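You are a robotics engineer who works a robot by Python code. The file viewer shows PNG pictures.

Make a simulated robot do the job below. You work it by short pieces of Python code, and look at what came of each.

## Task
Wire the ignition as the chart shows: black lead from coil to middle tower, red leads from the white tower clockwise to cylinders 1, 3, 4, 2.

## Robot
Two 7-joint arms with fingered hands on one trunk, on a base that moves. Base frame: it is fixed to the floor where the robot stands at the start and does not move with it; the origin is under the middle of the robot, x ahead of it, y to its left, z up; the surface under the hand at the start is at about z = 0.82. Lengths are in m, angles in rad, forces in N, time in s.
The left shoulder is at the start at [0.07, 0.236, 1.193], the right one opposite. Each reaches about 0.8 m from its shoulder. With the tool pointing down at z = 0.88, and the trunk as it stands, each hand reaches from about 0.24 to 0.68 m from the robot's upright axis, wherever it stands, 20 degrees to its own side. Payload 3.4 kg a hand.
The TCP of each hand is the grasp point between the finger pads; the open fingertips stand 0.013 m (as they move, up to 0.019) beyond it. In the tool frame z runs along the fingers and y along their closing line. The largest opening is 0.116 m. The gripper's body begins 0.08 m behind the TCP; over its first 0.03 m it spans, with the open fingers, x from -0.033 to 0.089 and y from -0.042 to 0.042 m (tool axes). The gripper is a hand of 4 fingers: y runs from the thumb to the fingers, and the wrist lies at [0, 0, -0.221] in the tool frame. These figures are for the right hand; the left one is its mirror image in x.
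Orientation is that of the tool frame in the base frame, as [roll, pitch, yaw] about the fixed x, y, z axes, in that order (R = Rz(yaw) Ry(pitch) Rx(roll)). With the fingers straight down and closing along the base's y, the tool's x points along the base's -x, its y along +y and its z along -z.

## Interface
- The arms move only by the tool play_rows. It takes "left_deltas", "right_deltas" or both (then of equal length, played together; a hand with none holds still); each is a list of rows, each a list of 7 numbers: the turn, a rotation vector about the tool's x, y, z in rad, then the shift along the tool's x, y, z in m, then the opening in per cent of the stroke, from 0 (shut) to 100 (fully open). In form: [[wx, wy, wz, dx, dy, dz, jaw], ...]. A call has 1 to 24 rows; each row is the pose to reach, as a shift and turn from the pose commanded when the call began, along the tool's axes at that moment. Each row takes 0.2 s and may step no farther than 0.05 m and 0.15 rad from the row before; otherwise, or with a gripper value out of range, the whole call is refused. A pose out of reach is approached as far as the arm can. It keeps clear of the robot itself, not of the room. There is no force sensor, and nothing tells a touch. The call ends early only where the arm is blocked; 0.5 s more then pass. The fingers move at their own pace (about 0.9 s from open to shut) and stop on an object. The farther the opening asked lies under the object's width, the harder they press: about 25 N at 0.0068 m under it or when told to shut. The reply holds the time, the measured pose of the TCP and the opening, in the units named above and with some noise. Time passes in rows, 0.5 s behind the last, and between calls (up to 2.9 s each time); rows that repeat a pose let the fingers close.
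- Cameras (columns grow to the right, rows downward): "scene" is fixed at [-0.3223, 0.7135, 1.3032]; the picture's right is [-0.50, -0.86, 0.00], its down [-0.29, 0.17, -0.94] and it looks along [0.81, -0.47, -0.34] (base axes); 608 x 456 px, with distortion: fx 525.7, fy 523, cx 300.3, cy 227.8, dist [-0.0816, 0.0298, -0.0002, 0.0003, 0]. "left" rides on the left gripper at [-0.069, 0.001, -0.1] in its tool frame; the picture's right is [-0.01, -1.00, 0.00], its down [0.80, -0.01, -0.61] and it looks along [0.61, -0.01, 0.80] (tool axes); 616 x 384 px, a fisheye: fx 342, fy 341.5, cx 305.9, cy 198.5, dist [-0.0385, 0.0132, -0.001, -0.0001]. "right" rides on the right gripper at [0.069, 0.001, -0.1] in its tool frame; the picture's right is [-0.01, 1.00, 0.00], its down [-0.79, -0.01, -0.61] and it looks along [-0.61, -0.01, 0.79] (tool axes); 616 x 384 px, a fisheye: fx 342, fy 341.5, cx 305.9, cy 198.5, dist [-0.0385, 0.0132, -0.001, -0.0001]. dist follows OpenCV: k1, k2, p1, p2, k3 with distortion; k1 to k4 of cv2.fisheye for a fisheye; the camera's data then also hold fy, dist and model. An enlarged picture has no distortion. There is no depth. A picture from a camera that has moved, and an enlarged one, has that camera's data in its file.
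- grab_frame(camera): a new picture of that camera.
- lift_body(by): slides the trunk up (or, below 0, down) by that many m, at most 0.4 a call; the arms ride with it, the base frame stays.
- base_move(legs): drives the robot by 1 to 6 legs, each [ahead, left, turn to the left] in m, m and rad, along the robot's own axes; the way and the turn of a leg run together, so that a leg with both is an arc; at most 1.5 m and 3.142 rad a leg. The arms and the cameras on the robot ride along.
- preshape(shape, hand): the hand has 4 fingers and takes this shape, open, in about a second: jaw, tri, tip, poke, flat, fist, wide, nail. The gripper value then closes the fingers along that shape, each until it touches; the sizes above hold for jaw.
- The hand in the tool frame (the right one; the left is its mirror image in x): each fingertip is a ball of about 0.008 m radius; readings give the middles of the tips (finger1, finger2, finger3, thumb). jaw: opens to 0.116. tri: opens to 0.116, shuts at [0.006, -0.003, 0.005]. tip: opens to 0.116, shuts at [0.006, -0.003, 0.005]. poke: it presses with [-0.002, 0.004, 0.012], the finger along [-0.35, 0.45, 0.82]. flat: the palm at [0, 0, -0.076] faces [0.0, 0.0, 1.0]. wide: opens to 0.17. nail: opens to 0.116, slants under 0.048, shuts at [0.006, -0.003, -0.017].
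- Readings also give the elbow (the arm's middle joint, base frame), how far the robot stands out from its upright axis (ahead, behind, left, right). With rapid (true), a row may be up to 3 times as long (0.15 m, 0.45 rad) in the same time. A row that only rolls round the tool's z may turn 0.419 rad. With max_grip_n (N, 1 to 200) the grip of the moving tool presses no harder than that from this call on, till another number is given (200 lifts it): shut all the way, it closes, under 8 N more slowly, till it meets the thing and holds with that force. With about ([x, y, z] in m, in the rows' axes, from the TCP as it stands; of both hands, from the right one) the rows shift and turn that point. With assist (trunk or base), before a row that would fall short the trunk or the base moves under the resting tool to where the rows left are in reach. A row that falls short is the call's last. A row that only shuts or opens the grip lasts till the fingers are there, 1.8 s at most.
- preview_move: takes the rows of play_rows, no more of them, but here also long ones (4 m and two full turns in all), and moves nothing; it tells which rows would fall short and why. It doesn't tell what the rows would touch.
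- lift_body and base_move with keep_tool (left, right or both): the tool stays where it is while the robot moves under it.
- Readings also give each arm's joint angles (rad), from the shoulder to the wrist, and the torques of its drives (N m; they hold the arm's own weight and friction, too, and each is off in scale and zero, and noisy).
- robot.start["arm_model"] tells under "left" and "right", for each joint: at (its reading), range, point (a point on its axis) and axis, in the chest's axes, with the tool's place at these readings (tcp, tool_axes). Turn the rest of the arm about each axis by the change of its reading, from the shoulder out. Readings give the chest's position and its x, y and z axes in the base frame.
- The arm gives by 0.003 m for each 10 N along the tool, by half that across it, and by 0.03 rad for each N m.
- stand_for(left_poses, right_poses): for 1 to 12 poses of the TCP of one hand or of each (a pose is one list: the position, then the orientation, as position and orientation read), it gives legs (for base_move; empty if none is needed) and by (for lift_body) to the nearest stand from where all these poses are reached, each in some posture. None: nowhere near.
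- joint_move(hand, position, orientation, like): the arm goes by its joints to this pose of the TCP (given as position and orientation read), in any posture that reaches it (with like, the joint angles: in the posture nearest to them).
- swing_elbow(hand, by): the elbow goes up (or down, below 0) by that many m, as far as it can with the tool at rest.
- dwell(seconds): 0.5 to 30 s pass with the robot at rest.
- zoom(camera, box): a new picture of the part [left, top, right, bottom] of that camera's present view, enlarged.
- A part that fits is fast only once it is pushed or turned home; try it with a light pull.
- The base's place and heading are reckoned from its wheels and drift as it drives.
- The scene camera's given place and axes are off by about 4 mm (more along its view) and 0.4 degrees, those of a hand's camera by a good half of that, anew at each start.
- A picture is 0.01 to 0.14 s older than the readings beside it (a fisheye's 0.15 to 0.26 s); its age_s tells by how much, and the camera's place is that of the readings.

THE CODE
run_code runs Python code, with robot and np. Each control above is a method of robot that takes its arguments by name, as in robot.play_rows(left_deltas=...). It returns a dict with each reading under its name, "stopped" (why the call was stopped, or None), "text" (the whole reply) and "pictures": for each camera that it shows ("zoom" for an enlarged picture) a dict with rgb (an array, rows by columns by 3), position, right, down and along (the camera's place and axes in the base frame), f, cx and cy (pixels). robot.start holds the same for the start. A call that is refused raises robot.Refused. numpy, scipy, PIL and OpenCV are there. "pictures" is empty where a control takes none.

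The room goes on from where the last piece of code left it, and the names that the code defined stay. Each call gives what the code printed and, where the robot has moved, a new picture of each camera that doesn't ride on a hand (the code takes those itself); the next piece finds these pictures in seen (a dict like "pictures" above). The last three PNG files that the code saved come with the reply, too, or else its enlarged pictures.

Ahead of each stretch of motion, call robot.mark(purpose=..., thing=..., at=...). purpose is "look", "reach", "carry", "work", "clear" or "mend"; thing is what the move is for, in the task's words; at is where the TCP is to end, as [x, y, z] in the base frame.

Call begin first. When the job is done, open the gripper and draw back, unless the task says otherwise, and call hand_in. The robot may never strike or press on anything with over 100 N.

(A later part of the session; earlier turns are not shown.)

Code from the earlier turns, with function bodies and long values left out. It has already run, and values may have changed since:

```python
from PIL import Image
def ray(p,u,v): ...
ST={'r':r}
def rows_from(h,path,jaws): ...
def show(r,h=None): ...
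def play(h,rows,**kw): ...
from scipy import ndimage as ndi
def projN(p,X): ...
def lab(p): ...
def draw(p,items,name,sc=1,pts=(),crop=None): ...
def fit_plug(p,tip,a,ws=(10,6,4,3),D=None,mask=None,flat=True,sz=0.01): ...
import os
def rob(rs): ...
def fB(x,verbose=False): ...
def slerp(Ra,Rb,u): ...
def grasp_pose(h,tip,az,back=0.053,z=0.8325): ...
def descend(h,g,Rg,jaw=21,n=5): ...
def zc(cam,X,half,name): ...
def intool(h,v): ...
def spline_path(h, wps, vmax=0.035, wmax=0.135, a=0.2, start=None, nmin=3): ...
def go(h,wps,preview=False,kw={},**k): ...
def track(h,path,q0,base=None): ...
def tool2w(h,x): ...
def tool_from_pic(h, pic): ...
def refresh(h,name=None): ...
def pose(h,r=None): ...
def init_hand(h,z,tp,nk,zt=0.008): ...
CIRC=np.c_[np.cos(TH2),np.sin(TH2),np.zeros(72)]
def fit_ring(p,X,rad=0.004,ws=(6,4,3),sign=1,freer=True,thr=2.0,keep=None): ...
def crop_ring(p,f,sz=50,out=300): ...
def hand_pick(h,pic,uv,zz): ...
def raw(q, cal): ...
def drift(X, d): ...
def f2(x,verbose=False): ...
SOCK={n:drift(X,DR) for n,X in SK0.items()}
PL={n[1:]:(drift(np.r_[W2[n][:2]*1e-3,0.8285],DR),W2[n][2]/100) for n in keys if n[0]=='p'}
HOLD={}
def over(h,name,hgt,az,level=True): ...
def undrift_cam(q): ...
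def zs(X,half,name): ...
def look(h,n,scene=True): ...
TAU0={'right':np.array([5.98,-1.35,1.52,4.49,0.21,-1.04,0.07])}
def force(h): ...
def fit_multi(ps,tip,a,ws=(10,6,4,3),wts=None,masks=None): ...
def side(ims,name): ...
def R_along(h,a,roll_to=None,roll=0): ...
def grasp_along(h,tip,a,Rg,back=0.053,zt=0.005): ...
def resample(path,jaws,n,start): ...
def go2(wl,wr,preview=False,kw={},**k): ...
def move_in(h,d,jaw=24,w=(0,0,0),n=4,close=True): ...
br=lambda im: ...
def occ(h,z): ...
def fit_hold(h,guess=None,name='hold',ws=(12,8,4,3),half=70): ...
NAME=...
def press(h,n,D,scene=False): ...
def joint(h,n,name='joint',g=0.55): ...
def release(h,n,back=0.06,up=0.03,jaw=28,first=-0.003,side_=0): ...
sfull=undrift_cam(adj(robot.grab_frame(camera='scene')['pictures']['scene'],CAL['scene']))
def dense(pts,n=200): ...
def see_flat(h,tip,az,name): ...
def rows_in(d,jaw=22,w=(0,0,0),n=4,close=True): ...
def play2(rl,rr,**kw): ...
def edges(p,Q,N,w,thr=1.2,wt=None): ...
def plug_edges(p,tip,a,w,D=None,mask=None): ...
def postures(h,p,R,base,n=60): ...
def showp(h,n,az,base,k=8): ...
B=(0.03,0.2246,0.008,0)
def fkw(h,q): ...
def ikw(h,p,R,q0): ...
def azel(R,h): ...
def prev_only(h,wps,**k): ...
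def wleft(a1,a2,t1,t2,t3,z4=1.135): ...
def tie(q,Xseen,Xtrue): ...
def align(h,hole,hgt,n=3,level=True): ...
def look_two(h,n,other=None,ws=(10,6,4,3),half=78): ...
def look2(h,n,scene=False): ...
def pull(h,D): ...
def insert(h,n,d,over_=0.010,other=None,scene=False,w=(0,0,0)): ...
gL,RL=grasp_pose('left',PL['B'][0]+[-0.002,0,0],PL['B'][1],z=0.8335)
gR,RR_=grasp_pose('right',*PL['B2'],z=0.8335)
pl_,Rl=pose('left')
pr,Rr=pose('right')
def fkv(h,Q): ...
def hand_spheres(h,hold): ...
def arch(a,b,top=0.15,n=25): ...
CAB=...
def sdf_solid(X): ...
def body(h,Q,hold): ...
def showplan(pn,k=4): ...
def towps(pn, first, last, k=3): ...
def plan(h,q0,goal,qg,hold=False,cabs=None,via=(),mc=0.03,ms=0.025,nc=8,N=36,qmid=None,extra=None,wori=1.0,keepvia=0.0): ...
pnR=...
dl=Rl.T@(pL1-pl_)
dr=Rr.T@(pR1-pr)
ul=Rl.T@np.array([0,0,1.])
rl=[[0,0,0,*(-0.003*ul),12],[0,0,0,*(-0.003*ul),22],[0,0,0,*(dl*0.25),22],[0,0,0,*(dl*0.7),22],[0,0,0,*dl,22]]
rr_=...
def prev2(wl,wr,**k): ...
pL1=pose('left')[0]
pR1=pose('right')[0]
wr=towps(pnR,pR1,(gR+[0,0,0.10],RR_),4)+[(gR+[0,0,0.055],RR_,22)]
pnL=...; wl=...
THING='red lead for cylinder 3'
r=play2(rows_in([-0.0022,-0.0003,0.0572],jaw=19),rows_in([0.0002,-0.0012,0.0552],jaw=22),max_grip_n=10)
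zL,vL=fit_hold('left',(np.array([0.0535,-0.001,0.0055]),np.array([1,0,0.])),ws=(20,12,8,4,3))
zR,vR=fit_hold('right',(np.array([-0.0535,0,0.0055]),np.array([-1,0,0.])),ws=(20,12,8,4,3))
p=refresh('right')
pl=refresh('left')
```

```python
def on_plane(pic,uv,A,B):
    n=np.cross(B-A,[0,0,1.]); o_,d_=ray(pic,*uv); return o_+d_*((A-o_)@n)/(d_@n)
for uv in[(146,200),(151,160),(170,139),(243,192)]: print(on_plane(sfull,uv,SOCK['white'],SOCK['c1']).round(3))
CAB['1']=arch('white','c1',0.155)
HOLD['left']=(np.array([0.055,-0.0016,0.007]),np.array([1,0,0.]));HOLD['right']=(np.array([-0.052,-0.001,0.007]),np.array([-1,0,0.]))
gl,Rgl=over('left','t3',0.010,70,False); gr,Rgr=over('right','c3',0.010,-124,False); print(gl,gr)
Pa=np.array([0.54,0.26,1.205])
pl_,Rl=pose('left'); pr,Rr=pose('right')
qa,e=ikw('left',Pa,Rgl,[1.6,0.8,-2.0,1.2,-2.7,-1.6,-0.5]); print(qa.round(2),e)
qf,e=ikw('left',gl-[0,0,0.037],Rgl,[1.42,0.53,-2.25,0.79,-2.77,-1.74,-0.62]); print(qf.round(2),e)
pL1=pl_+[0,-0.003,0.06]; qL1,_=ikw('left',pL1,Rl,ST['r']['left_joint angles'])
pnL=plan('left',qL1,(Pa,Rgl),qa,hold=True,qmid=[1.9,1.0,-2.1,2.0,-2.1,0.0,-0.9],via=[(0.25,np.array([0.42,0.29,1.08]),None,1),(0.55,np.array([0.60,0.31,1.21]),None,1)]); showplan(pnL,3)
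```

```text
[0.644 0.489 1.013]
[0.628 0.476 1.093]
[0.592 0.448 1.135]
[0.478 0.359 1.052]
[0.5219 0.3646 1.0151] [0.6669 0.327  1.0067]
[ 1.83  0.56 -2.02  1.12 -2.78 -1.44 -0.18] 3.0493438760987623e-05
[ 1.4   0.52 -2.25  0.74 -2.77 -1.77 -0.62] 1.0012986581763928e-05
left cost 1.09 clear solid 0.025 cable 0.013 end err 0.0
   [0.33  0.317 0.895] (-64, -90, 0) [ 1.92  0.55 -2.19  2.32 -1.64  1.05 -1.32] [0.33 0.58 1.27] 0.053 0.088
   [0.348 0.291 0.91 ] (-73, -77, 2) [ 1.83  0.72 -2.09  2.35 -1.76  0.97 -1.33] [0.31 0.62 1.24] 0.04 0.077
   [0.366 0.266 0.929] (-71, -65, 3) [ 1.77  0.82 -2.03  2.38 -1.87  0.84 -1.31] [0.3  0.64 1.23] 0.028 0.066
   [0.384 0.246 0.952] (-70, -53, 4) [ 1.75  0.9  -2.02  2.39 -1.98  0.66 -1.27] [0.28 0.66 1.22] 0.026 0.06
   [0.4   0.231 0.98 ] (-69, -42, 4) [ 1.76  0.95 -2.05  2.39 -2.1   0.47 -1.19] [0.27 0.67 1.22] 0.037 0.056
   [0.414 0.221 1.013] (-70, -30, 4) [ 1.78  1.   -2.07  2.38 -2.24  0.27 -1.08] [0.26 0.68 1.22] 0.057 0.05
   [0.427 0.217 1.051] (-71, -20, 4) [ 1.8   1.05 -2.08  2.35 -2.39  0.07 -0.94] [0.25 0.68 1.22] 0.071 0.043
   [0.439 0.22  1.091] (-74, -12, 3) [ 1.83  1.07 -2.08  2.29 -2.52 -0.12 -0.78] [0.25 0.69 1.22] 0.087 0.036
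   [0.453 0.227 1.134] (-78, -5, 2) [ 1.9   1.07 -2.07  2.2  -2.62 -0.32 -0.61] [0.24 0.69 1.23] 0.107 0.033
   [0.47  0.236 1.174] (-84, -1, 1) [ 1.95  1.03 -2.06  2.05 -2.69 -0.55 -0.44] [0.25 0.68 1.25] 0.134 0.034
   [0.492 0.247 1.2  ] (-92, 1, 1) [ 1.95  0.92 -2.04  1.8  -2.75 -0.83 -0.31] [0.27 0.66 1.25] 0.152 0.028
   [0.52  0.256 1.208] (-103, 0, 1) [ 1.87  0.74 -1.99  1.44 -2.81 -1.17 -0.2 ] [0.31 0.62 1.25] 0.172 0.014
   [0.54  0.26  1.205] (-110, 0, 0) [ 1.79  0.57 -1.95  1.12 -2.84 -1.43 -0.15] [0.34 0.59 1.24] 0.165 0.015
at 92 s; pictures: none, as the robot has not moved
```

```python
Pb=np.array([0.63,0.20,1.06])
pR1=pr+[0,0.02,0.055]; qR1,_=ikw('right',pR1,Rr,ST['r']['right_joint angles'])
showp('right','c3',-124,B,6)
qb,e=ikw('right',Pb,Rgr,[0.5,0.7,-0.8,1.5,-2.5,0.3,-1.5]); print(qb.round(2),e)
pnR=plan('right',qR1,(Pb,Rgr),qb,hold=True); showplan(pnR,6)
wl=[(pL1,Rl)]+towps(pnL,pL1,(Pa,Rgl),4); wr=[(pR1,Rr)]+towps(pnR,pR1,(Pb,Rgr),4)
wl2=[(np.array([0.524,0.35,1.095]),Rgl),(gl+[0,0,0.03],Rgl),(gl,Rgl)]; wr2=[(gr+[-0.005,-0.015,0.035],Rgr),(gr,Rgr)]
ok,t,PJ=prev2(wl,wr); print(t); print([round(float(np.linalg.norm(a_-b_)),2) for (a_,_),(b_,_) in zip(PJ['left'][0],PJ['right'][0])])
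ok,t,_=prev2(wl+wl2+[(gl-[0,0,0.037],Rgl)],wr+wr2+[(gr-[0,0,0.037],Rgr)]); print(t)
```

```text
right c3 -124 (0.03, 0.2246, 0.008, 0) 39
    [ 0.48 -0.27 -0.13  1.13  1.3  -0.74  0.12] [0.25 0.07 0.98]
    [ 0.48 -0.4   0.05  1.13  1.14 -0.85  0.07] [0.24 0.1  0.98]
    [ 0.94  0.28 -1.29  1.13 -2.86 -0.23 -0.88] [ 0.33 -0.06  1.04]
    [ 1.25  0.28 -1.82  1.13 -1.84 -0.43 -1.47] [ 0.36 -0.06  1.1 ]
    [ 0.6   0.03 -0.6   1.13 -1.36  0.45 -3.  ] [ 0.28 -0.    0.98]
    [ 1.31  0.26 -1.93  1.13  1.43  0.49  1.65] [ 0.36 -0.05  1.12]
[ 1.37  0.81 -1.74  1.67 -2.02 -0.3  -1.3 ] 1.0372014558692652e-05
right cost 0.61 clear solid 0.055 cable 0.135 end err 0.0
   [ 0.391 -0.09   0.891] (68, -90, 0) [ 1.69  1.43 -1.99  2.2  -1.74  1.31 -2.49] [ 0.17 -0.28  1.19] 0.056 0.34
   [ 0.432 -0.031  0.913] (58, -74, 8) [ 1.71  1.39 -1.96  2.19 -1.64  1.08 -2.36] [ 0.18 -0.28  1.2 ] 0.068 0.298
   [0.473 0.027 0.939] (56, -59, 13) [ 1.7   1.32 -1.94  2.16 -1.6   0.81 -2.2 ] [ 0.19 -0.27  1.2 ] 0.082 0.266
   [0.514 0.08  0.967] (55, -44, 14) [ 1.67  1.23 -1.94  2.12 -1.61  0.51 -2.02] [ 0.22 -0.26  1.2 ] 0.101 0.212
   [0.555 0.128 0.998] (54, -28, 12) [ 1.63  1.11 -1.94  2.03 -1.68  0.2  -1.82] [ 0.25 -0.25  1.19] 0.106 0.17
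   [0.596 0.17  1.031] (55, -13, 6) [ 1.58  0.95 -1.95  1.87 -1.76 -0.13 -1.6 ] [ 0.28 -0.22  1.19] 0.06 0.148
   [0.63 0.2  1.06] (56, 0, 0) [ 1.53  0.78 -1.94  1.67 -1.82 -0.4  -1.41] [ 0.31 -0.19  1.18] 0.064 0.135
23 rows: every row is in reach | 
[0.43, 0.43, 0.43, 0.42, 0.38, 0.35, 0.32, 0.28, 0.25, 0.23, 0.2, 0.19, 0.18, 0.18, 0.19, 0.2, 0.21, 0.21, 0.21, 0.2, 0.19, 0.18, 0.18]
33 rows: every row is in reach |
at 92 s; pictures: scene
```

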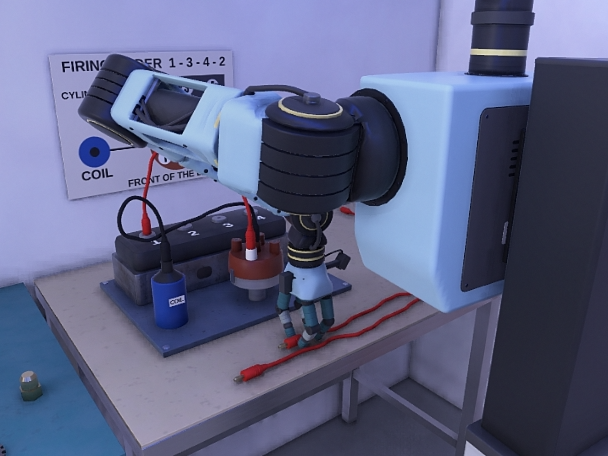

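```python
def mutual(PJ):
    out=[]
    for (a_,Ra),(b_,Rb) in zip(PJ['left'][0],PJ['right'][0]):
        SL=hand_spheres('left',True);SR=hand_spheres('right',True); XL=a_+SL[:,:3]@Ra.T; XR=b_+SR[:,:3]@Rb.T
        out.append((np.linalg.norm(XL[:,None]-XR[None],axis=-1)-SL[:,3][:,None]-SR[:,3][None]).min())
    return np.round(out,3)
m=mutual(PJ); print(m)
assert m.min()>0.04
robot.mark(purpose='carry',thing=THING,at=gl.tolist())
r=go2(wl,wr); show(r,'right'); show(r,'left')
p=refresh('right','r'); pl=refresh('left','l')
```

```text
[0.247 0.246 0.242 0.232 0.214 0.205 0.196 0.188 0.182 0.159 0.135 0.118 0.112 0.101 0.092 0.094 0.1   0.106 0.104 0.094 0.086 0.081 0.079]
stopped : None
time : 97.9
right_position : [0.6334, 0.2021, 1.0556]
right_orientation : [2.112, -1.568, 2.002]
right_finger_gap : 0.0021
right_shape : tip
right_fingertips : [[0.0186, 0.0111, 0.0052], [-0.019, 0.0143, 0.0036], [-0.0192, -0.0132, 0.0037], [0.0172, -0.0086, 0.006]]
right_joint angles : [1.438, 0.806, -1.838, 1.677, -1.881, -0.354, -1.415]
right_joint torques : [11.22, 0.67, 5.39, -0.43, 0.2, -0.94, 0.06]
right_elbow : [0.3094, -0.1875, 1.164]
right joints allow a turn about the tool's z of : [4.363, -2.269]
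robot x, y, heading : [0.0299, 0.2246, 0.008]
chest position : [0.0357, 0.2234, 1.2004]
stopped : None
time : 97.9
left_position : [0.5414, 0.2576, 1.2]
left_orientation : [-2.644, 1.562, 1.717]
left_finger_gap : 0.0035
left_shape : jaw
left_fingertips : [[-0.0187, 0.0106, 0.0051], [0.0191, 0.0124, 0.0044], [0.019, -0.0137, 0.0038], [-0.0183, -0.0096, 0.0055]]
left_joint angles : [1.969, 0.487, -2.297, 1.157, -2.562, -1.478, -0.304]
left_joint torques : [14.59, 0.02, 4.15, -3.09, 0.93, -0.27, -0.06]
left_elbow : [0.3386, 0.5712, 1.278]
left joints allow a turn about the tool's z of : [2.793, -3.316]
robot x, y, heading : [0.0299, 0.2246, 0.008]
chest position : [0.0357, 0.2234, 1.2004]
at 98 s; pictures: scene, r.png, l.png
```

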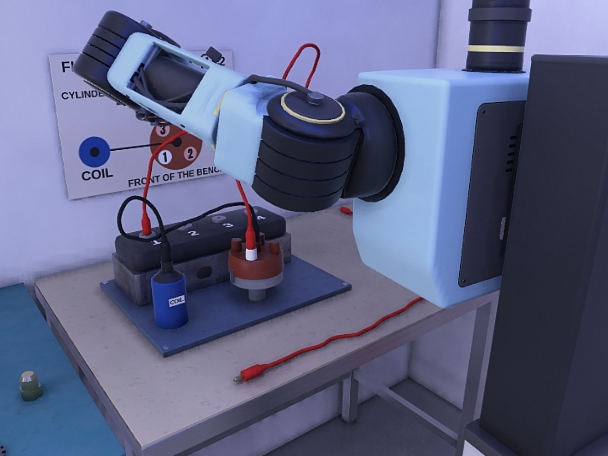

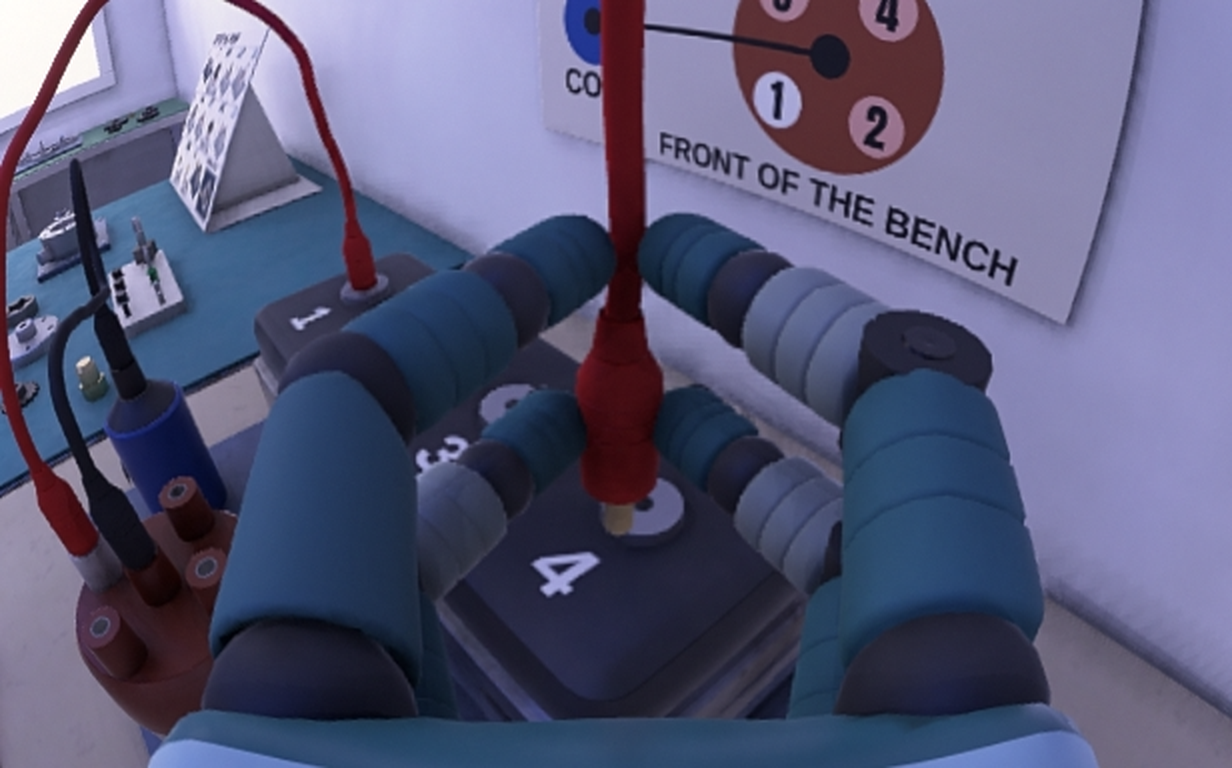

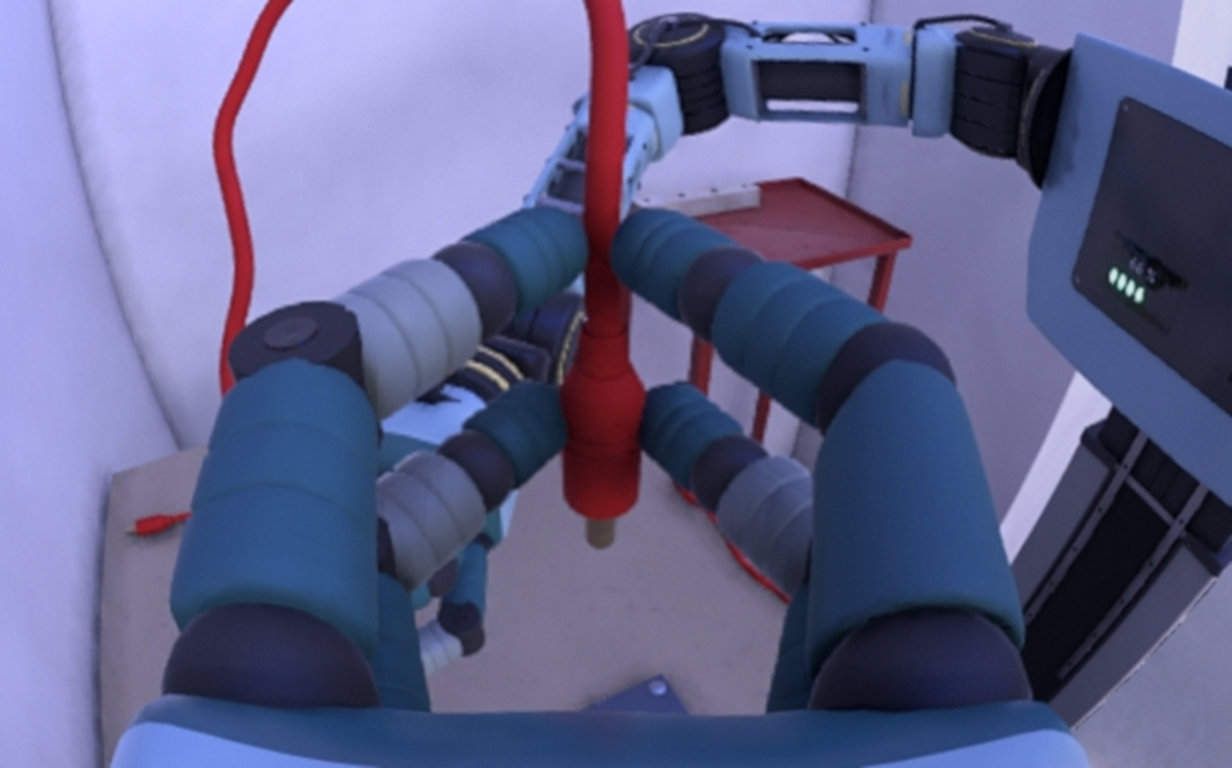

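```python
zL,vL=fit_hold('left',(np.array([0.055,-0.0016,0.006]),np.array([1,0,0.])),ws=(20,12,8,4,3)); zR,vR=fit_hold('right',(np.array([-0.052,-0.001,0.006]),np.array([-1,0,0.])),ws=(20,12,8,4,3)); os.remove('hold.png')
gl,Rgl=over('left','t3',0.010,70,False); gr,Rgr=over('right','c3',0.010,-124,False)
r=go('left',[(np.array([0.528,0.325,1.14]),Rgl),(np.array([0.522,0.368,1.09]),Rgl)],vmax=0.025,a=0.3); show(r,'left')
p=refresh('right','r'); pl=refresh('left','l')
```

```text
hold [52.  -1.6  3.2] [ 1.    -0.006 -0.03 ] tip [0.5383 0.2571 1.1488] axis [ 0.0023  0.0361 -0.9993] res 1.19 225
hold [-52.2  -0.3   6.7] [-1.    -0.016 -0.003] tip [0.6368 0.2076 1.0034] axis [-0.0131  0.0037 -0.9999] res 0.47 222
stopped : None
time : 100.1
left_position : [0.5224, 0.365, 1.0906]
left_orientation : [0.553, 1.563, -1.363]
left_finger_gap : 0.0035
left_shape : jaw
left_fingertips : [[-0.0187, 0.0106, 0.0051], [0.0191, 0.0124, 0.0044], [0.019, -0.0137, 0.0038], [-0.0174, -0.0083, 0.0063]]
left_joint angles : [1.778, 0.67, -2.375, 1.121, -2.693, -1.66, -0.515]
left_joint torques : [12.88, -1.31, 3.82, -2.71, 0.84, -0.54, -0.05]
left_elbow : [0.323, 0.6154, 1.2289]
left joints allow a turn about the tool's z of : [2.443, -3.491]
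robot x, y, heading : [0.0299, 0.2246, 0.008]
chest position : [0.0352, 0.2239, 1.2004]
at 100 s; pictures: scene, r.png, l.png
```

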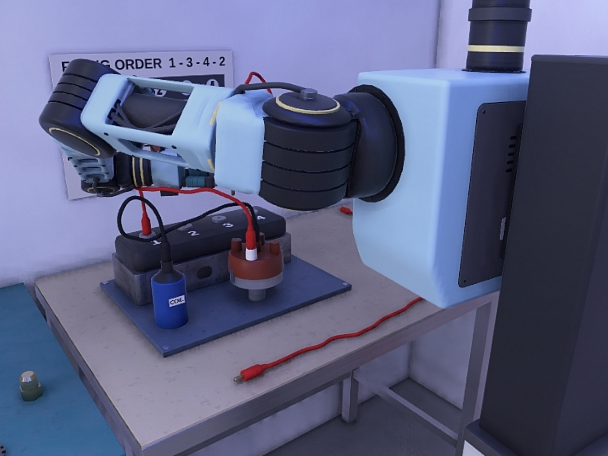

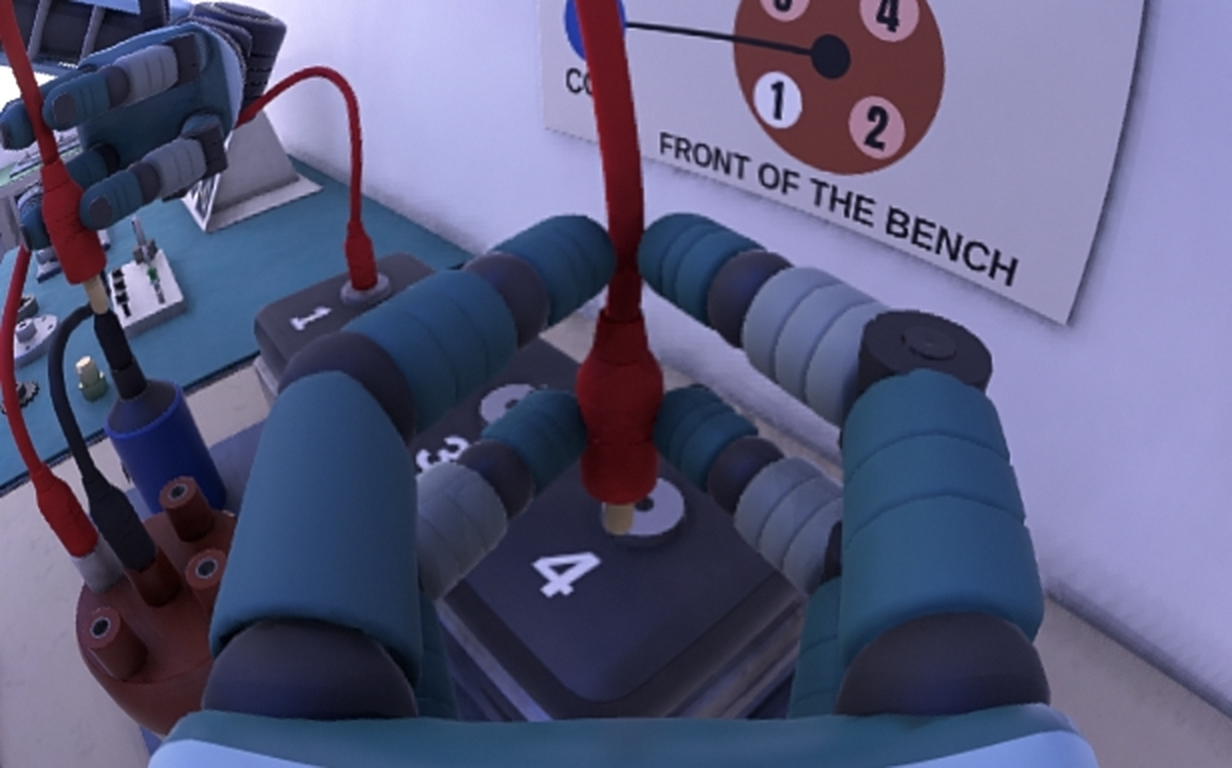

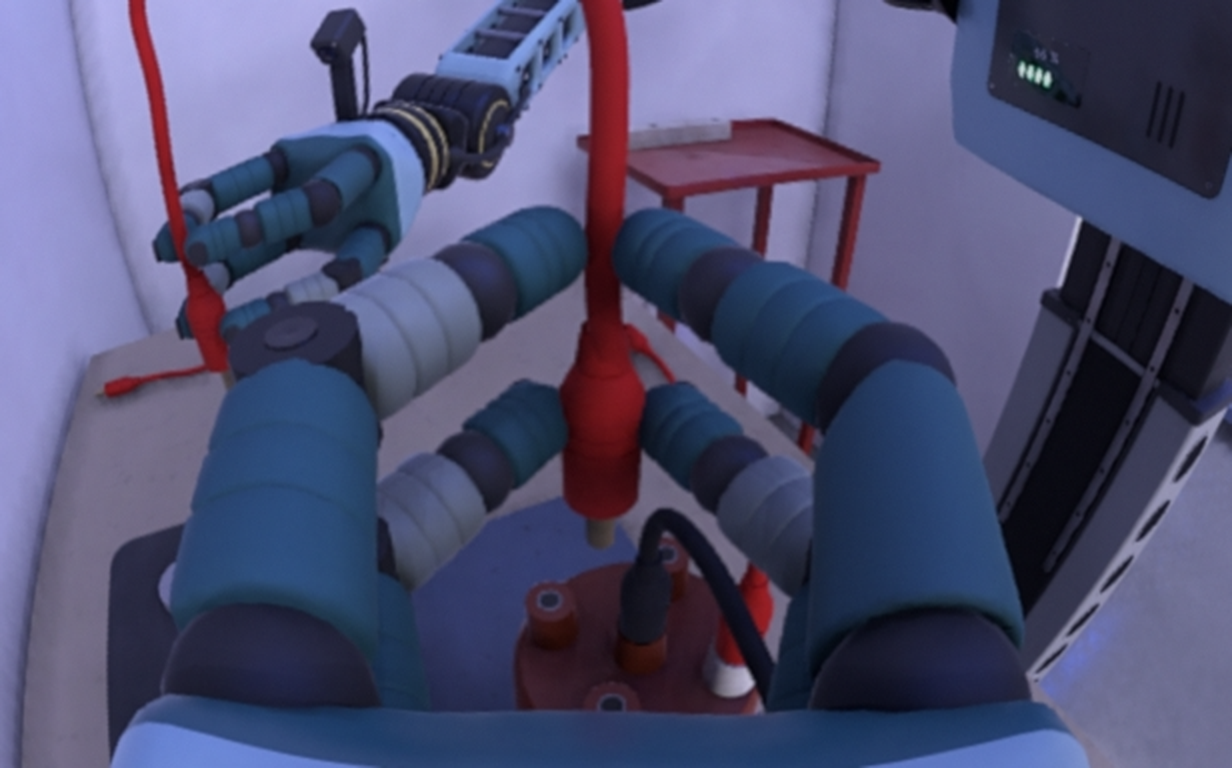

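```python
HOLD['left']=(np.array([0.0555,-0.0016,0.0055]),np.array([1,-0.005,0.]))
gl,Rgl=over('left','t3',0.009,70,False)
r=go('left',[(gl+[0.015,0.002,0.04],Rgl),(gl+[0.004,0,0.012],Rgl),(gl,Rgl)],vmax=0.02,a=0.3); show(r,'left')
p=refresh('right'); pl=refresh('left'); side([pl['rgb'],p['rgb']],'both')
v1,v,fr,rq,oq=look_two('left','t3','right',ws=(14,8,4,3))
```

```text
stopped : None
time : 101.8
left_position : [0.5216, 0.3627, 1.0143]
left_orientation : [-2.233, 1.565, 2.129]
left_finger_gap : 0.0035
left_shape : jaw
left_fingertips : [[-0.0187, 0.0106, 0.0051], [0.0191, 0.0124, 0.0044], [0.019, -0.0137, 0.0038], [-0.0174, -0.0083, 0.0063]]
left_joint angles : [1.573, 0.581, -2.363, 0.951, -2.705, -1.695, -0.62]
left_joint torques : [13.14, 0.31, 2.69, -2.07, 0.6, -0.42, -0.1]
left_elbow : [0.3398, 0.5966, 1.1822]
left joints allow a turn about the tool's z of : [2.443, -3.665]
robot x, y, heading : [0.0299, 0.2246, 0.008]
chest position : [0.0353, 0.2239, 1.2005]
ring [0.518  0.361  0.9501] 6.45 28 vs map [0.1 2.4 0. ]
one view: hold (array([54.8, -1.5,  5.4]), array([ 0.999,  0.006, -0.038])) res 0.45 tip-hole [-9.3  0.4  0.9] axis [ 0.013  0.041 -0.999]
other ring [0.5181 0.3601 0.9501] 3.93 72
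two views: hold (array([55.5, -0.9,  5.2]), array([ 0.999,  0.008, -0.045])) tip-hole [-8.7  1.   0.7] axis [ 0.018  0.046 -0.999] [[4.6, -4.4], [2.7, 1.0]]
at 102 s; pictures: scene, both.png, fit2.png
```

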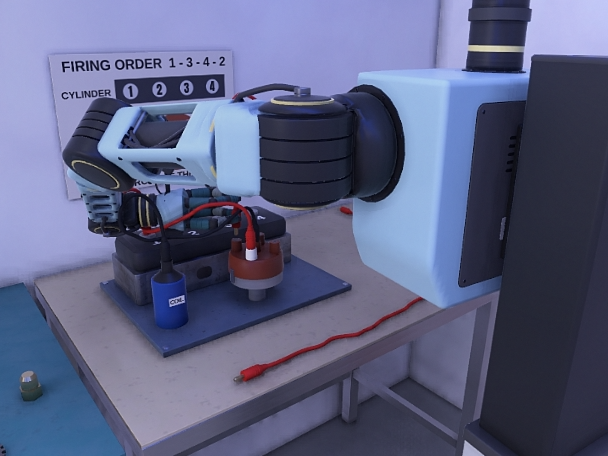

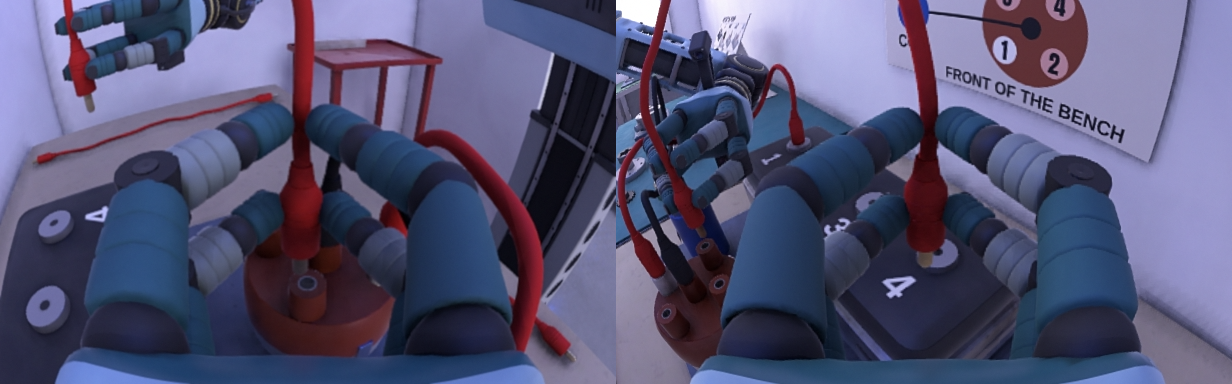

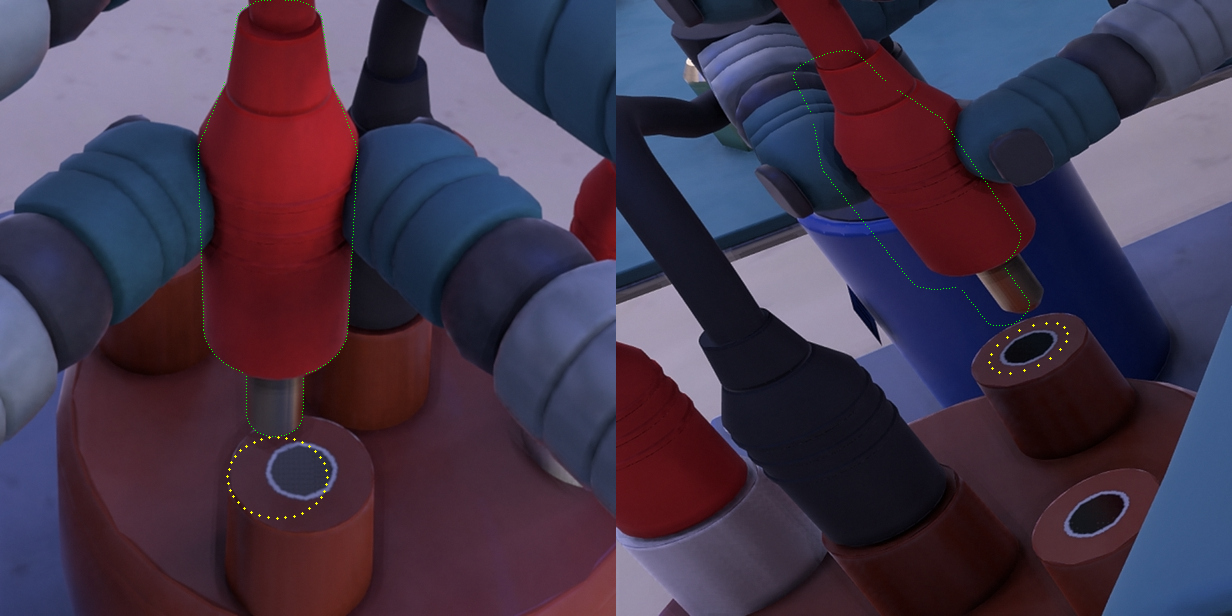

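```python
def find_ring(p,X,span=0.008,freer=True):
    L=lab(p)[...,0]; g=np.arange(-span,span+1e-6,0.0003); G=np.array([(x,y,0) for x in g for y in g]); C=CIRC[::3]
    def samp(rad):
        uv=projN(p,np.array(X)+G[:,None]+rad*C[None]); return ndi.map_coordinates(L,[uv[...,1],uv[...,0]],order=1,mode='nearest')
    sc=np.tanh((samp(0.0044)-samp(0.0034))/25).mean(1); X0=np.array(X)+G[sc.argmax()]
    k=p['f']/((X0-p['position'])@p['along'])*1e-3
    return fit_ring(p,X0,ws=(max(2,0.6*k),max(2,0.35*k)),freer=freer)
def look_two(h,n,other=None,ws=(12,8,4,3),half=78):
    p,R=pose(h); t,a=HOLD[h]; S=SOCK[n]
    rq=occ(h,zc(h,p+R@(t-0.02*a),half,'tr')); os.remove('tr.png')
    fr=find_ring(rq,S); print('ring',fr['X'],round(fr['rad']*1e3,2),fr['n'],'vs map',np.round((fr['X']-S)*1e3,1))
    v1=fit_plug(rq,p+R@t,R@a,ws=ws,flat=False,sz=0.05); print('one view: hold',intool(h,v1),'res',round(v1['res'],2),'tip-hole',np.round(R.T@(v1['tip']-fr['X'])*1e3,1),'axis',v1['a'].round(3))
    ims=[draw(rq,[v1],None,pts=projN(rq,fr['X']+fr['rad']*CIRC[::2]))]; v=v1; oq=None
    if other:
        oq=zs(S+[0,0,0.015],38,'tl') if other=='scene' else zc(other,S+[0,0,0.02],45,'tl'); os.remove('tl.png')
        try:
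            fl=find_ring(oq,S,0.01,freer=other!='scene'); oq=tie(oq,fl['X'],fr['X']); print('other ring',fl['X'],round(fl['rad']*1e3,2),fl['n'])
            v=fit_multi([rq,oq],v1['tip'],v1['a'],ws=(14,8,5,3)); print('two views: hold',intool(h,v),'tip-hole',np.round(R.T@(v['tip']-fr['X'])*1e3,1),'axis',v['a'].round(3),v['off'].round(1).tolist())
        except Exception as e: print('other failed',e)
        ims.append(draw(oq,[v],None,pts=projN(oq,fr['X']+fr['rad']*CIRC[::4])))
    side(ims,'fit2'); return v1,v,fr,rq,oq
v1,v,fr,rq,oq=look_two('left','t3','right')
```

```text
ring [0.5147 0.3611 0.9501] 3.97 72 vs map [-3.2  2.5  0. ]
one view: hold (array([54.8, -1.5,  5.3]), array([ 0.999,  0.006, -0.041])) res 0.48 tip-hole [-9.3  3.5 -0.2] axis [ 0.014  0.043 -0.999]
other ring [0.5181 0.3601 0.9501] 3.94 72
two views: hold (array([54.7, -1.4,  5. ]), array([ 0.999,  0.007, -0.044])) tip-hole [-9.5  3.6 -0.5] axis [ 0.016  0.046 -0.999] [[0.6, -0.6], [-0.6, -2.2]]
at 102 s; pictures: fit2.png
```

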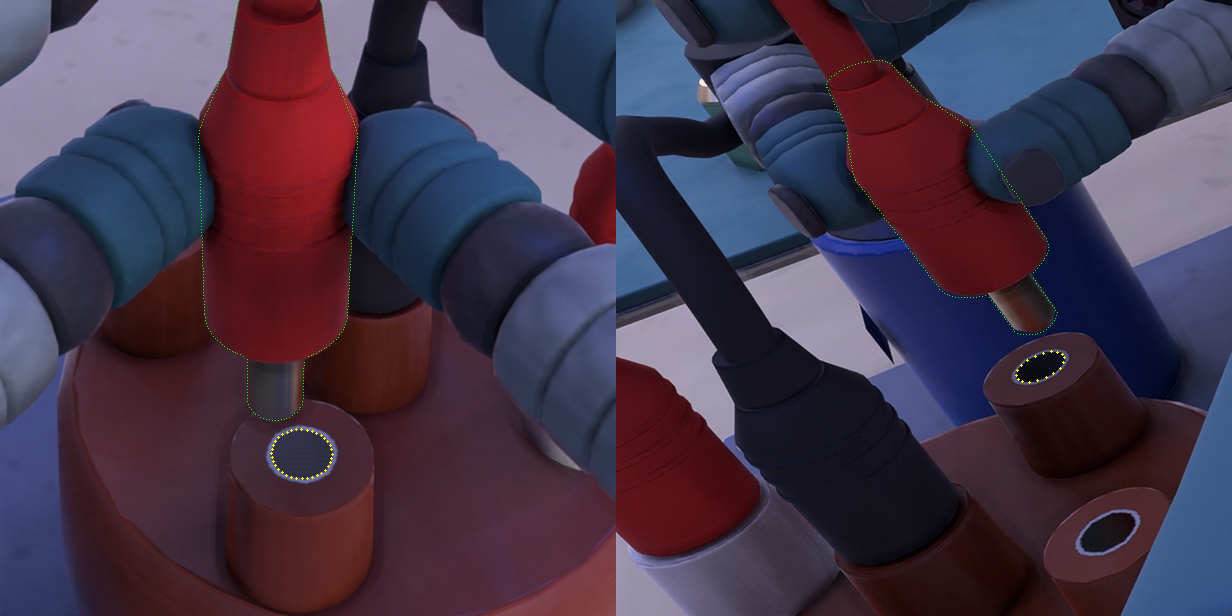

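```python
def insert(h,n,d,over_=0.010,other=None,scene=False,w=(0,0,0),grip=22):
    p0,R0=pose(h); dn=R0.T@np.array([0,0,-1.]); hgt=-(np.array(d)@dn); lat=-(np.array(d)+hgt*dn)
    robot.mark(purpose='work',thing=THING+' into '+NAME[n],at=(p0+R0@(lat+dn*(hgt+0.016))).tolist())
    z0=(ST['r'][h+'_position'][2]+p0[2])/2; TAU0[h]=np.array(ST['r'][h+'_joint torques'])
    xs_=(0.1*hgt,0.35*hgt,0.7*hgt,hgt+0.0015,hgt+0.005) if np.linalg.norm(lat)>0.002 else (0.3*hgt,0.65*hgt,hgt+0.001,hgt+0.005)
    rows=[list(map(float,[*w,*(lat+dn*x),0])) for x in xs_]
    if other is None: r=play(h,rows)
    else:
        orow=(other+[other[-1]]*5)[:len(rows)]; r=play2(rows,orow) if h=='left' else play2(orow,rows)
    Fz=force(h); went=z0-r[h+'_position'][2]
    print('entered: asked',round((hgt+0.005)*1e3,1),'went',round(went*1e3,1),'force',Fz)
    if Fz[2]<-8.5 or went<hgt+0.0015:
        print('NOT IN'); return look2(h,n,scene)
    D=0.011+over_
    r=play(h,[[0,0,0,*map(float,dn*x),0] for x in (0.004,0.009,0.015,D-0.002,D)],max_grip_n=grip); went=z0-r[h+'_position'][2]
    print('pressed: asked',round((hgt+0.005+D)*1e3,1),'went',round(went*1e3,1),'seat at',round((hgt+0.016)*1e3,1),'force',force(h))
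    return look2(h,n,scene)
HOLD['left']=(np.array([0.0548,-0.0015,0.0052]),np.array([1,0.006,-0.03]))
insert('left','t3',[-0.0094,0.0035,-0.0004],over_=0.011)
oq2=zc('right',SOCK['t3']+[0,0,0.012],40,'tl'); Image.fromarray(br(oq2['rgb'])).save('tl.png')
```

```text
entered: asked 14.4 went 12.7 force [-1.  -0.6 -1.3]
pressed: asked 36.4 went 26.1 seat at 25.4 force [ -4.3  -4.  -31.4]
TCP [0.5184 0.3657 0.988 ] [[-0.0187, 0.0106, 0.0051], [0.0191, 0.0124, 0.0044], [0.0192, -0.0131, 0.0049], [-0.0179, -0.0086, 0.0042]]
at 105 s; pictures: scene, joint.png, tl.png
```

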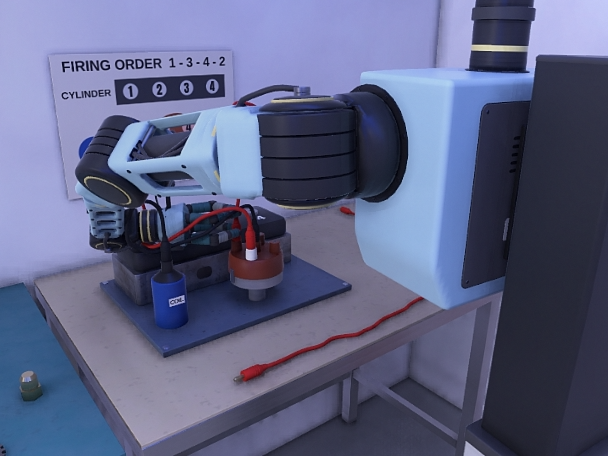

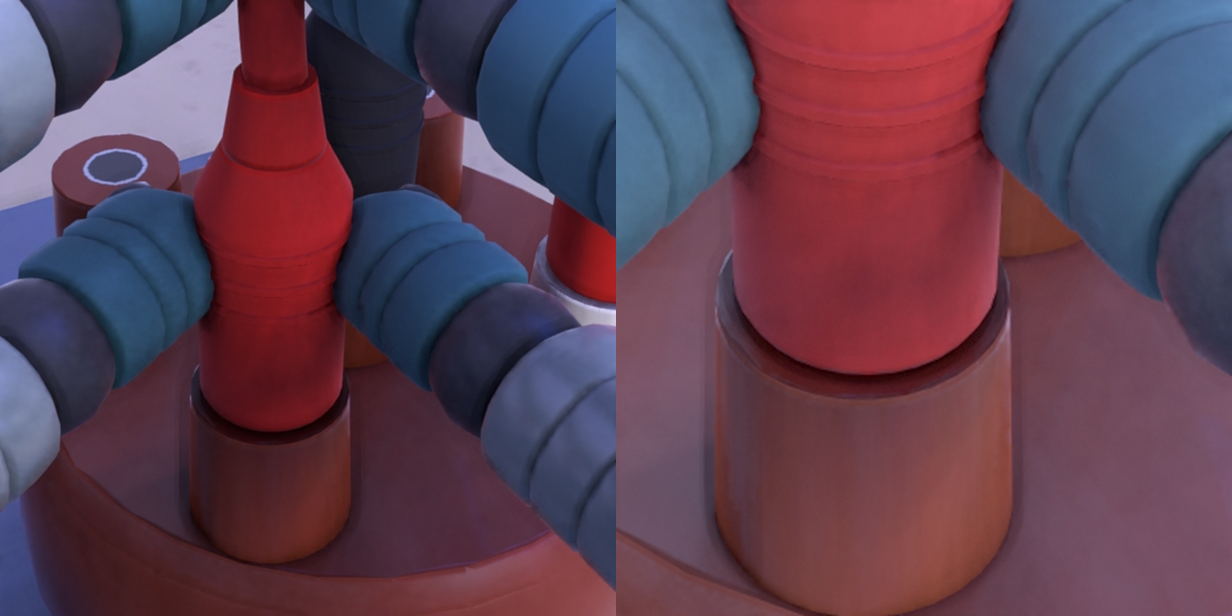

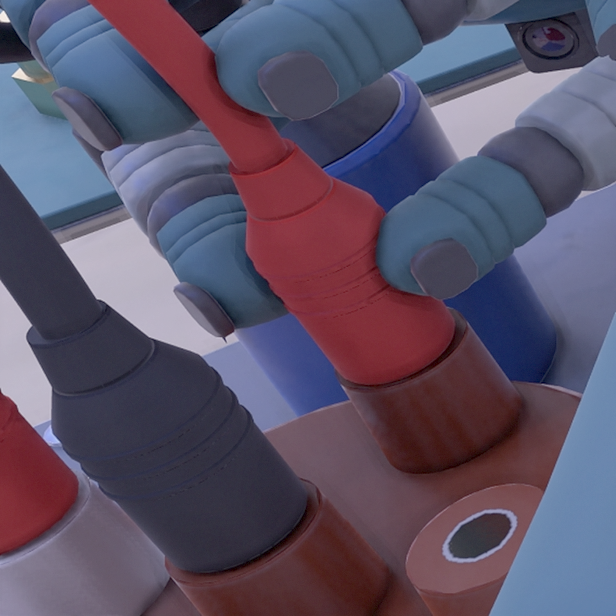

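```python
robot.mark(purpose='work',thing='light pull on the '+THING+' in its tower',at=(pose('left')[0]+[0,0,0.003]).tolist())
pull('left',0.012)
z,im=joint('left','t3',g=0.7); oq2=zc('right',SOCK['t3']+[0,0,0.012],40,'tl'); os.remove('tl.png'); side([im,br(oq2['rgb'])],'joint')
```

```text
pull: z 0.9902 force [-2.1  0.  -0.5]
at 106 s; pictures: scene, joint.png
```

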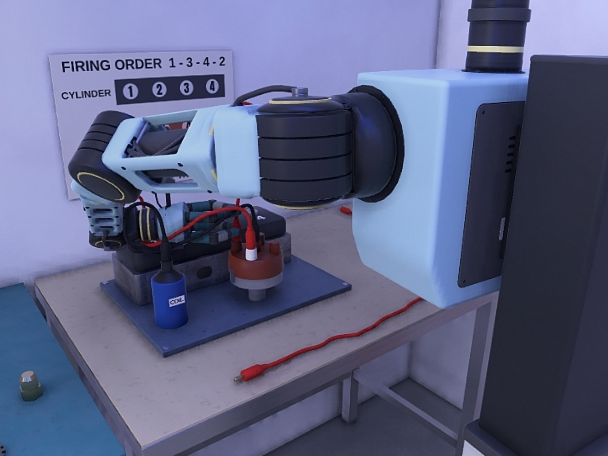

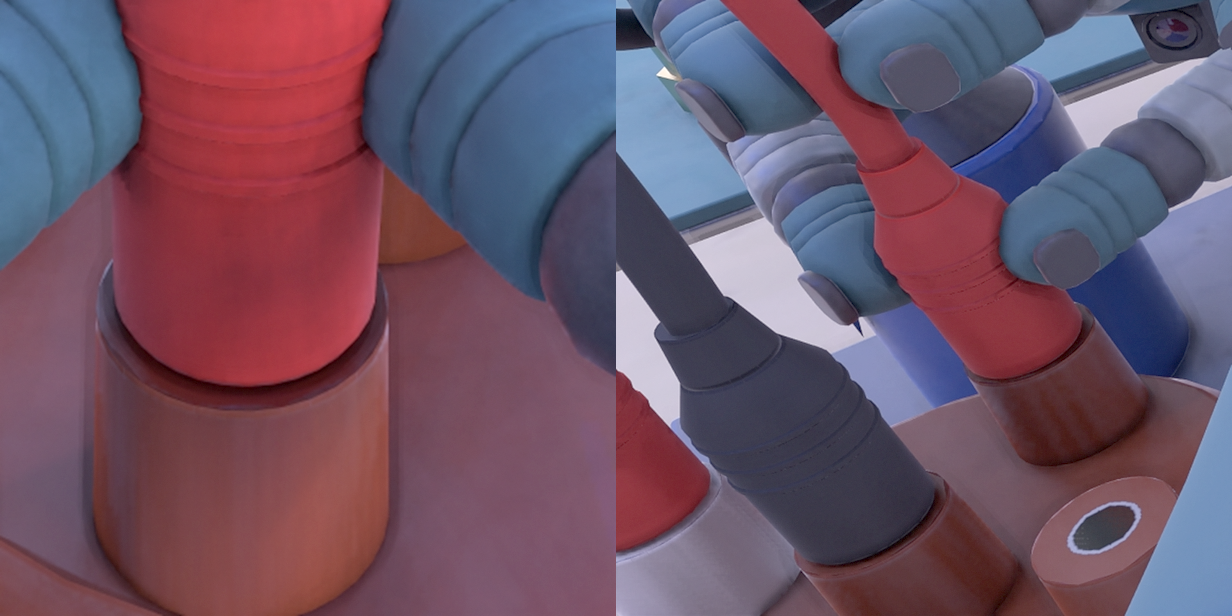

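```python
def release_rows(h,back=0.045,up=0.02,jaw=22,pull_=0.0,side_=0):
    p0,R0=pose(h); U=R0.T@np.array([0,0,1.]); Bk=np.array([0,0,-1.]); Y=np.array([0,1.,0])
    rows=[[0,0,0,*(U*pull_),0]]*2 if pull_>0 else []
    rows+=[[0,0,0,*(U*min(0,pull_)),jaw*0.55],[0,0,0,*(U*min(0,pull_)),jaw],[0,0,0,*(Bk*0.2*back),jaw],[0,0,0,*(Bk*0.6*back+U*0.35*up+Y*side_*0.3),jaw],[0,0,0,*(Bk*0.9*back+U*0.8*up+Y*side_*0.8),jaw],[0,0,0,*(Bk*back+U*up+Y*side_),jaw]]
    return [list(map(float,x)) for x in rows]
HOLD['right']=(np.array([-0.0522,-0.0003,0.0067]),np.array([-1,-0.016,0.01]))
gr,Rgr=over('right','c3',0.009,-124,False)
rl=release_rows('left',pull_=0.0025)
path,jaws=spline_path('right',[(gr+[-0.006,-0.03,0.03],Rgr),(gr,Rgr)],vmax=0.025,a=0.3); path,jaws=resample(path,jaws,len(rl),pose('right'))
robot.mark(purpose='carry',thing=THING+' to cylinder 3',at=gr.tolist())
r=play2(rl,rows_from('right',path,[0]*len(path))); show(r,'right')
p=refresh('right'); pl=refresh('left'); side([pl['rgb'],p['rgb']],'both')
z=zc('left',SOCK['t3']+[0,0,0.005],36,'joint'); Image.fromarray(br(z['rgb'])).save('joint.png')
v1,v,fr,rq,oq=look_two('right','c3','left')
```

```text
stopped : None
time : 108.7
right_position : [0.6641, 0.3275, 1.0043]
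right_orientation : [-2.468, -1.568, 0.306]
right_finger_gap : 0.0019
right_shape : tip
right_fingertips : [[0.0186, 0.0111, 0.0052], [-0.019, 0.0143, 0.0036], [-0.0192, -0.0132, 0.0037], [0.0172, -0.0086, 0.006]]
right_joint angles : [1.286, 0.342, -1.778, 1.257, -1.74, -0.365, -1.576]
right_joint torques : [12.07, -0.05, 5.07, -0.05, 0.16, -0.94, 0.05]
right_elbow : [0.3571, -0.0753, 1.1181]
right joints allow a turn about the tool's z of : [4.538, -2.094]
robot x, y, heading : [0.0299, 0.2246, 0.008]
chest position : [0.0343, 0.225, 1.1991]
ring [0.6703 0.3333 0.9447] 3.99 66 vs map [ 0.3 -0.   0. ]
one view: hold (array([-52.4,  -0.1,   7.3]), array([-1.   , -0.013, -0.003])) res 0.67 tip-hole [ 7.2 -1.5 -1. ] axis [-0.014  0.005 -1.   ]
other ring [0.6661 0.3331 0.9447] 4.0 72
two views: hold (array([-52. ,  -0.1,   7.2]), array([-1.   , -0.013, -0.009])) tip-hole [ 7.6 -1.6 -1.1] axis [-0.017 -0.001 -1.   ] [[0.7, 3.0], [1.0, -1.7]]
at 109 s; pictures: scene, both.png, joint.png, fit2.png
```

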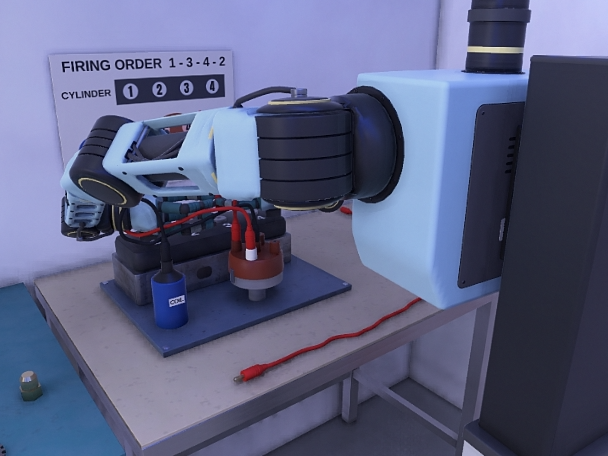

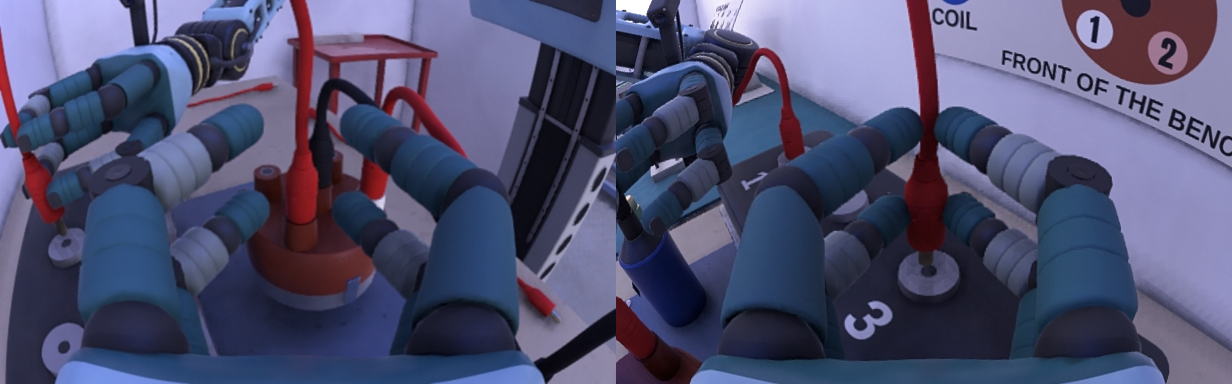

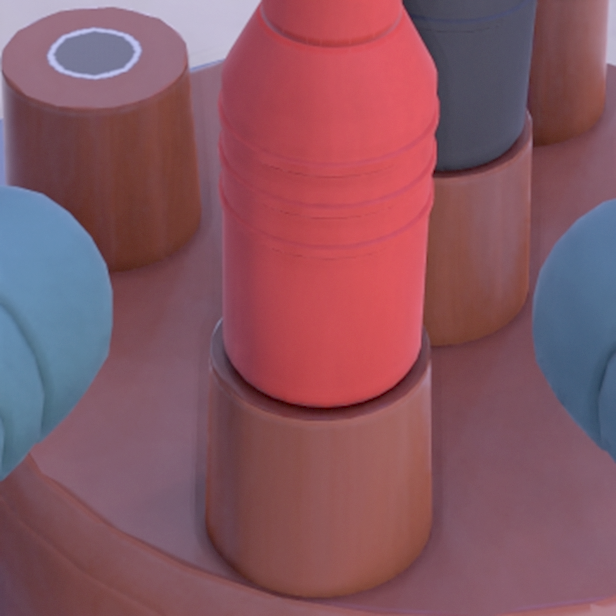

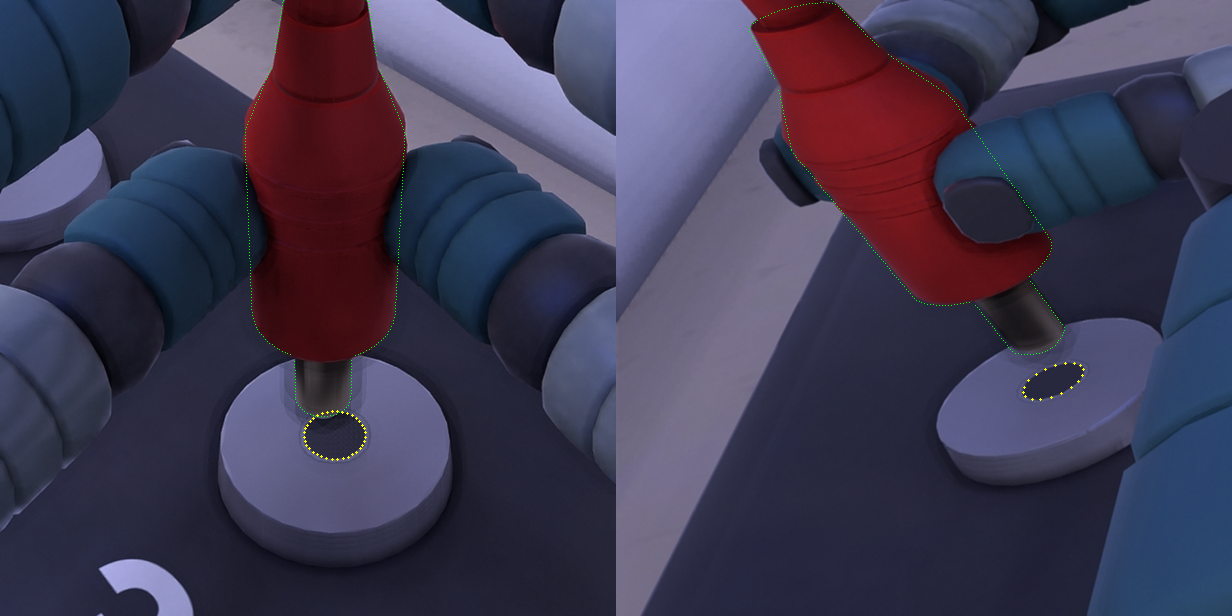

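```python
insert('right','c3',[0.0075,-0.0015,-0.0008],over_=0.010)
oq2=zc('left',SOCK['c3']+[0,0,0.012],40,'tl'); Image.fromarray(br(oq2['rgb'])).save('tl.png')
```

```text
entered: asked 12.5 went 11.6 force [ 0.2  0.8 -1.4]
pressed: asked 33.5 went 25.4 seat at 23.5 force [ -0.7  -0.7 -16.1]
TCP [0.6664 0.3276 0.9793] [[0.0186, 0.0111, 0.0052], [-0.0193, 0.0131, 0.0042], [-0.0192, -0.0132, 0.0037], [0.0172, -0.0086, 0.006]]
at 111 s; pictures: scene, joint.png, tl.png
```

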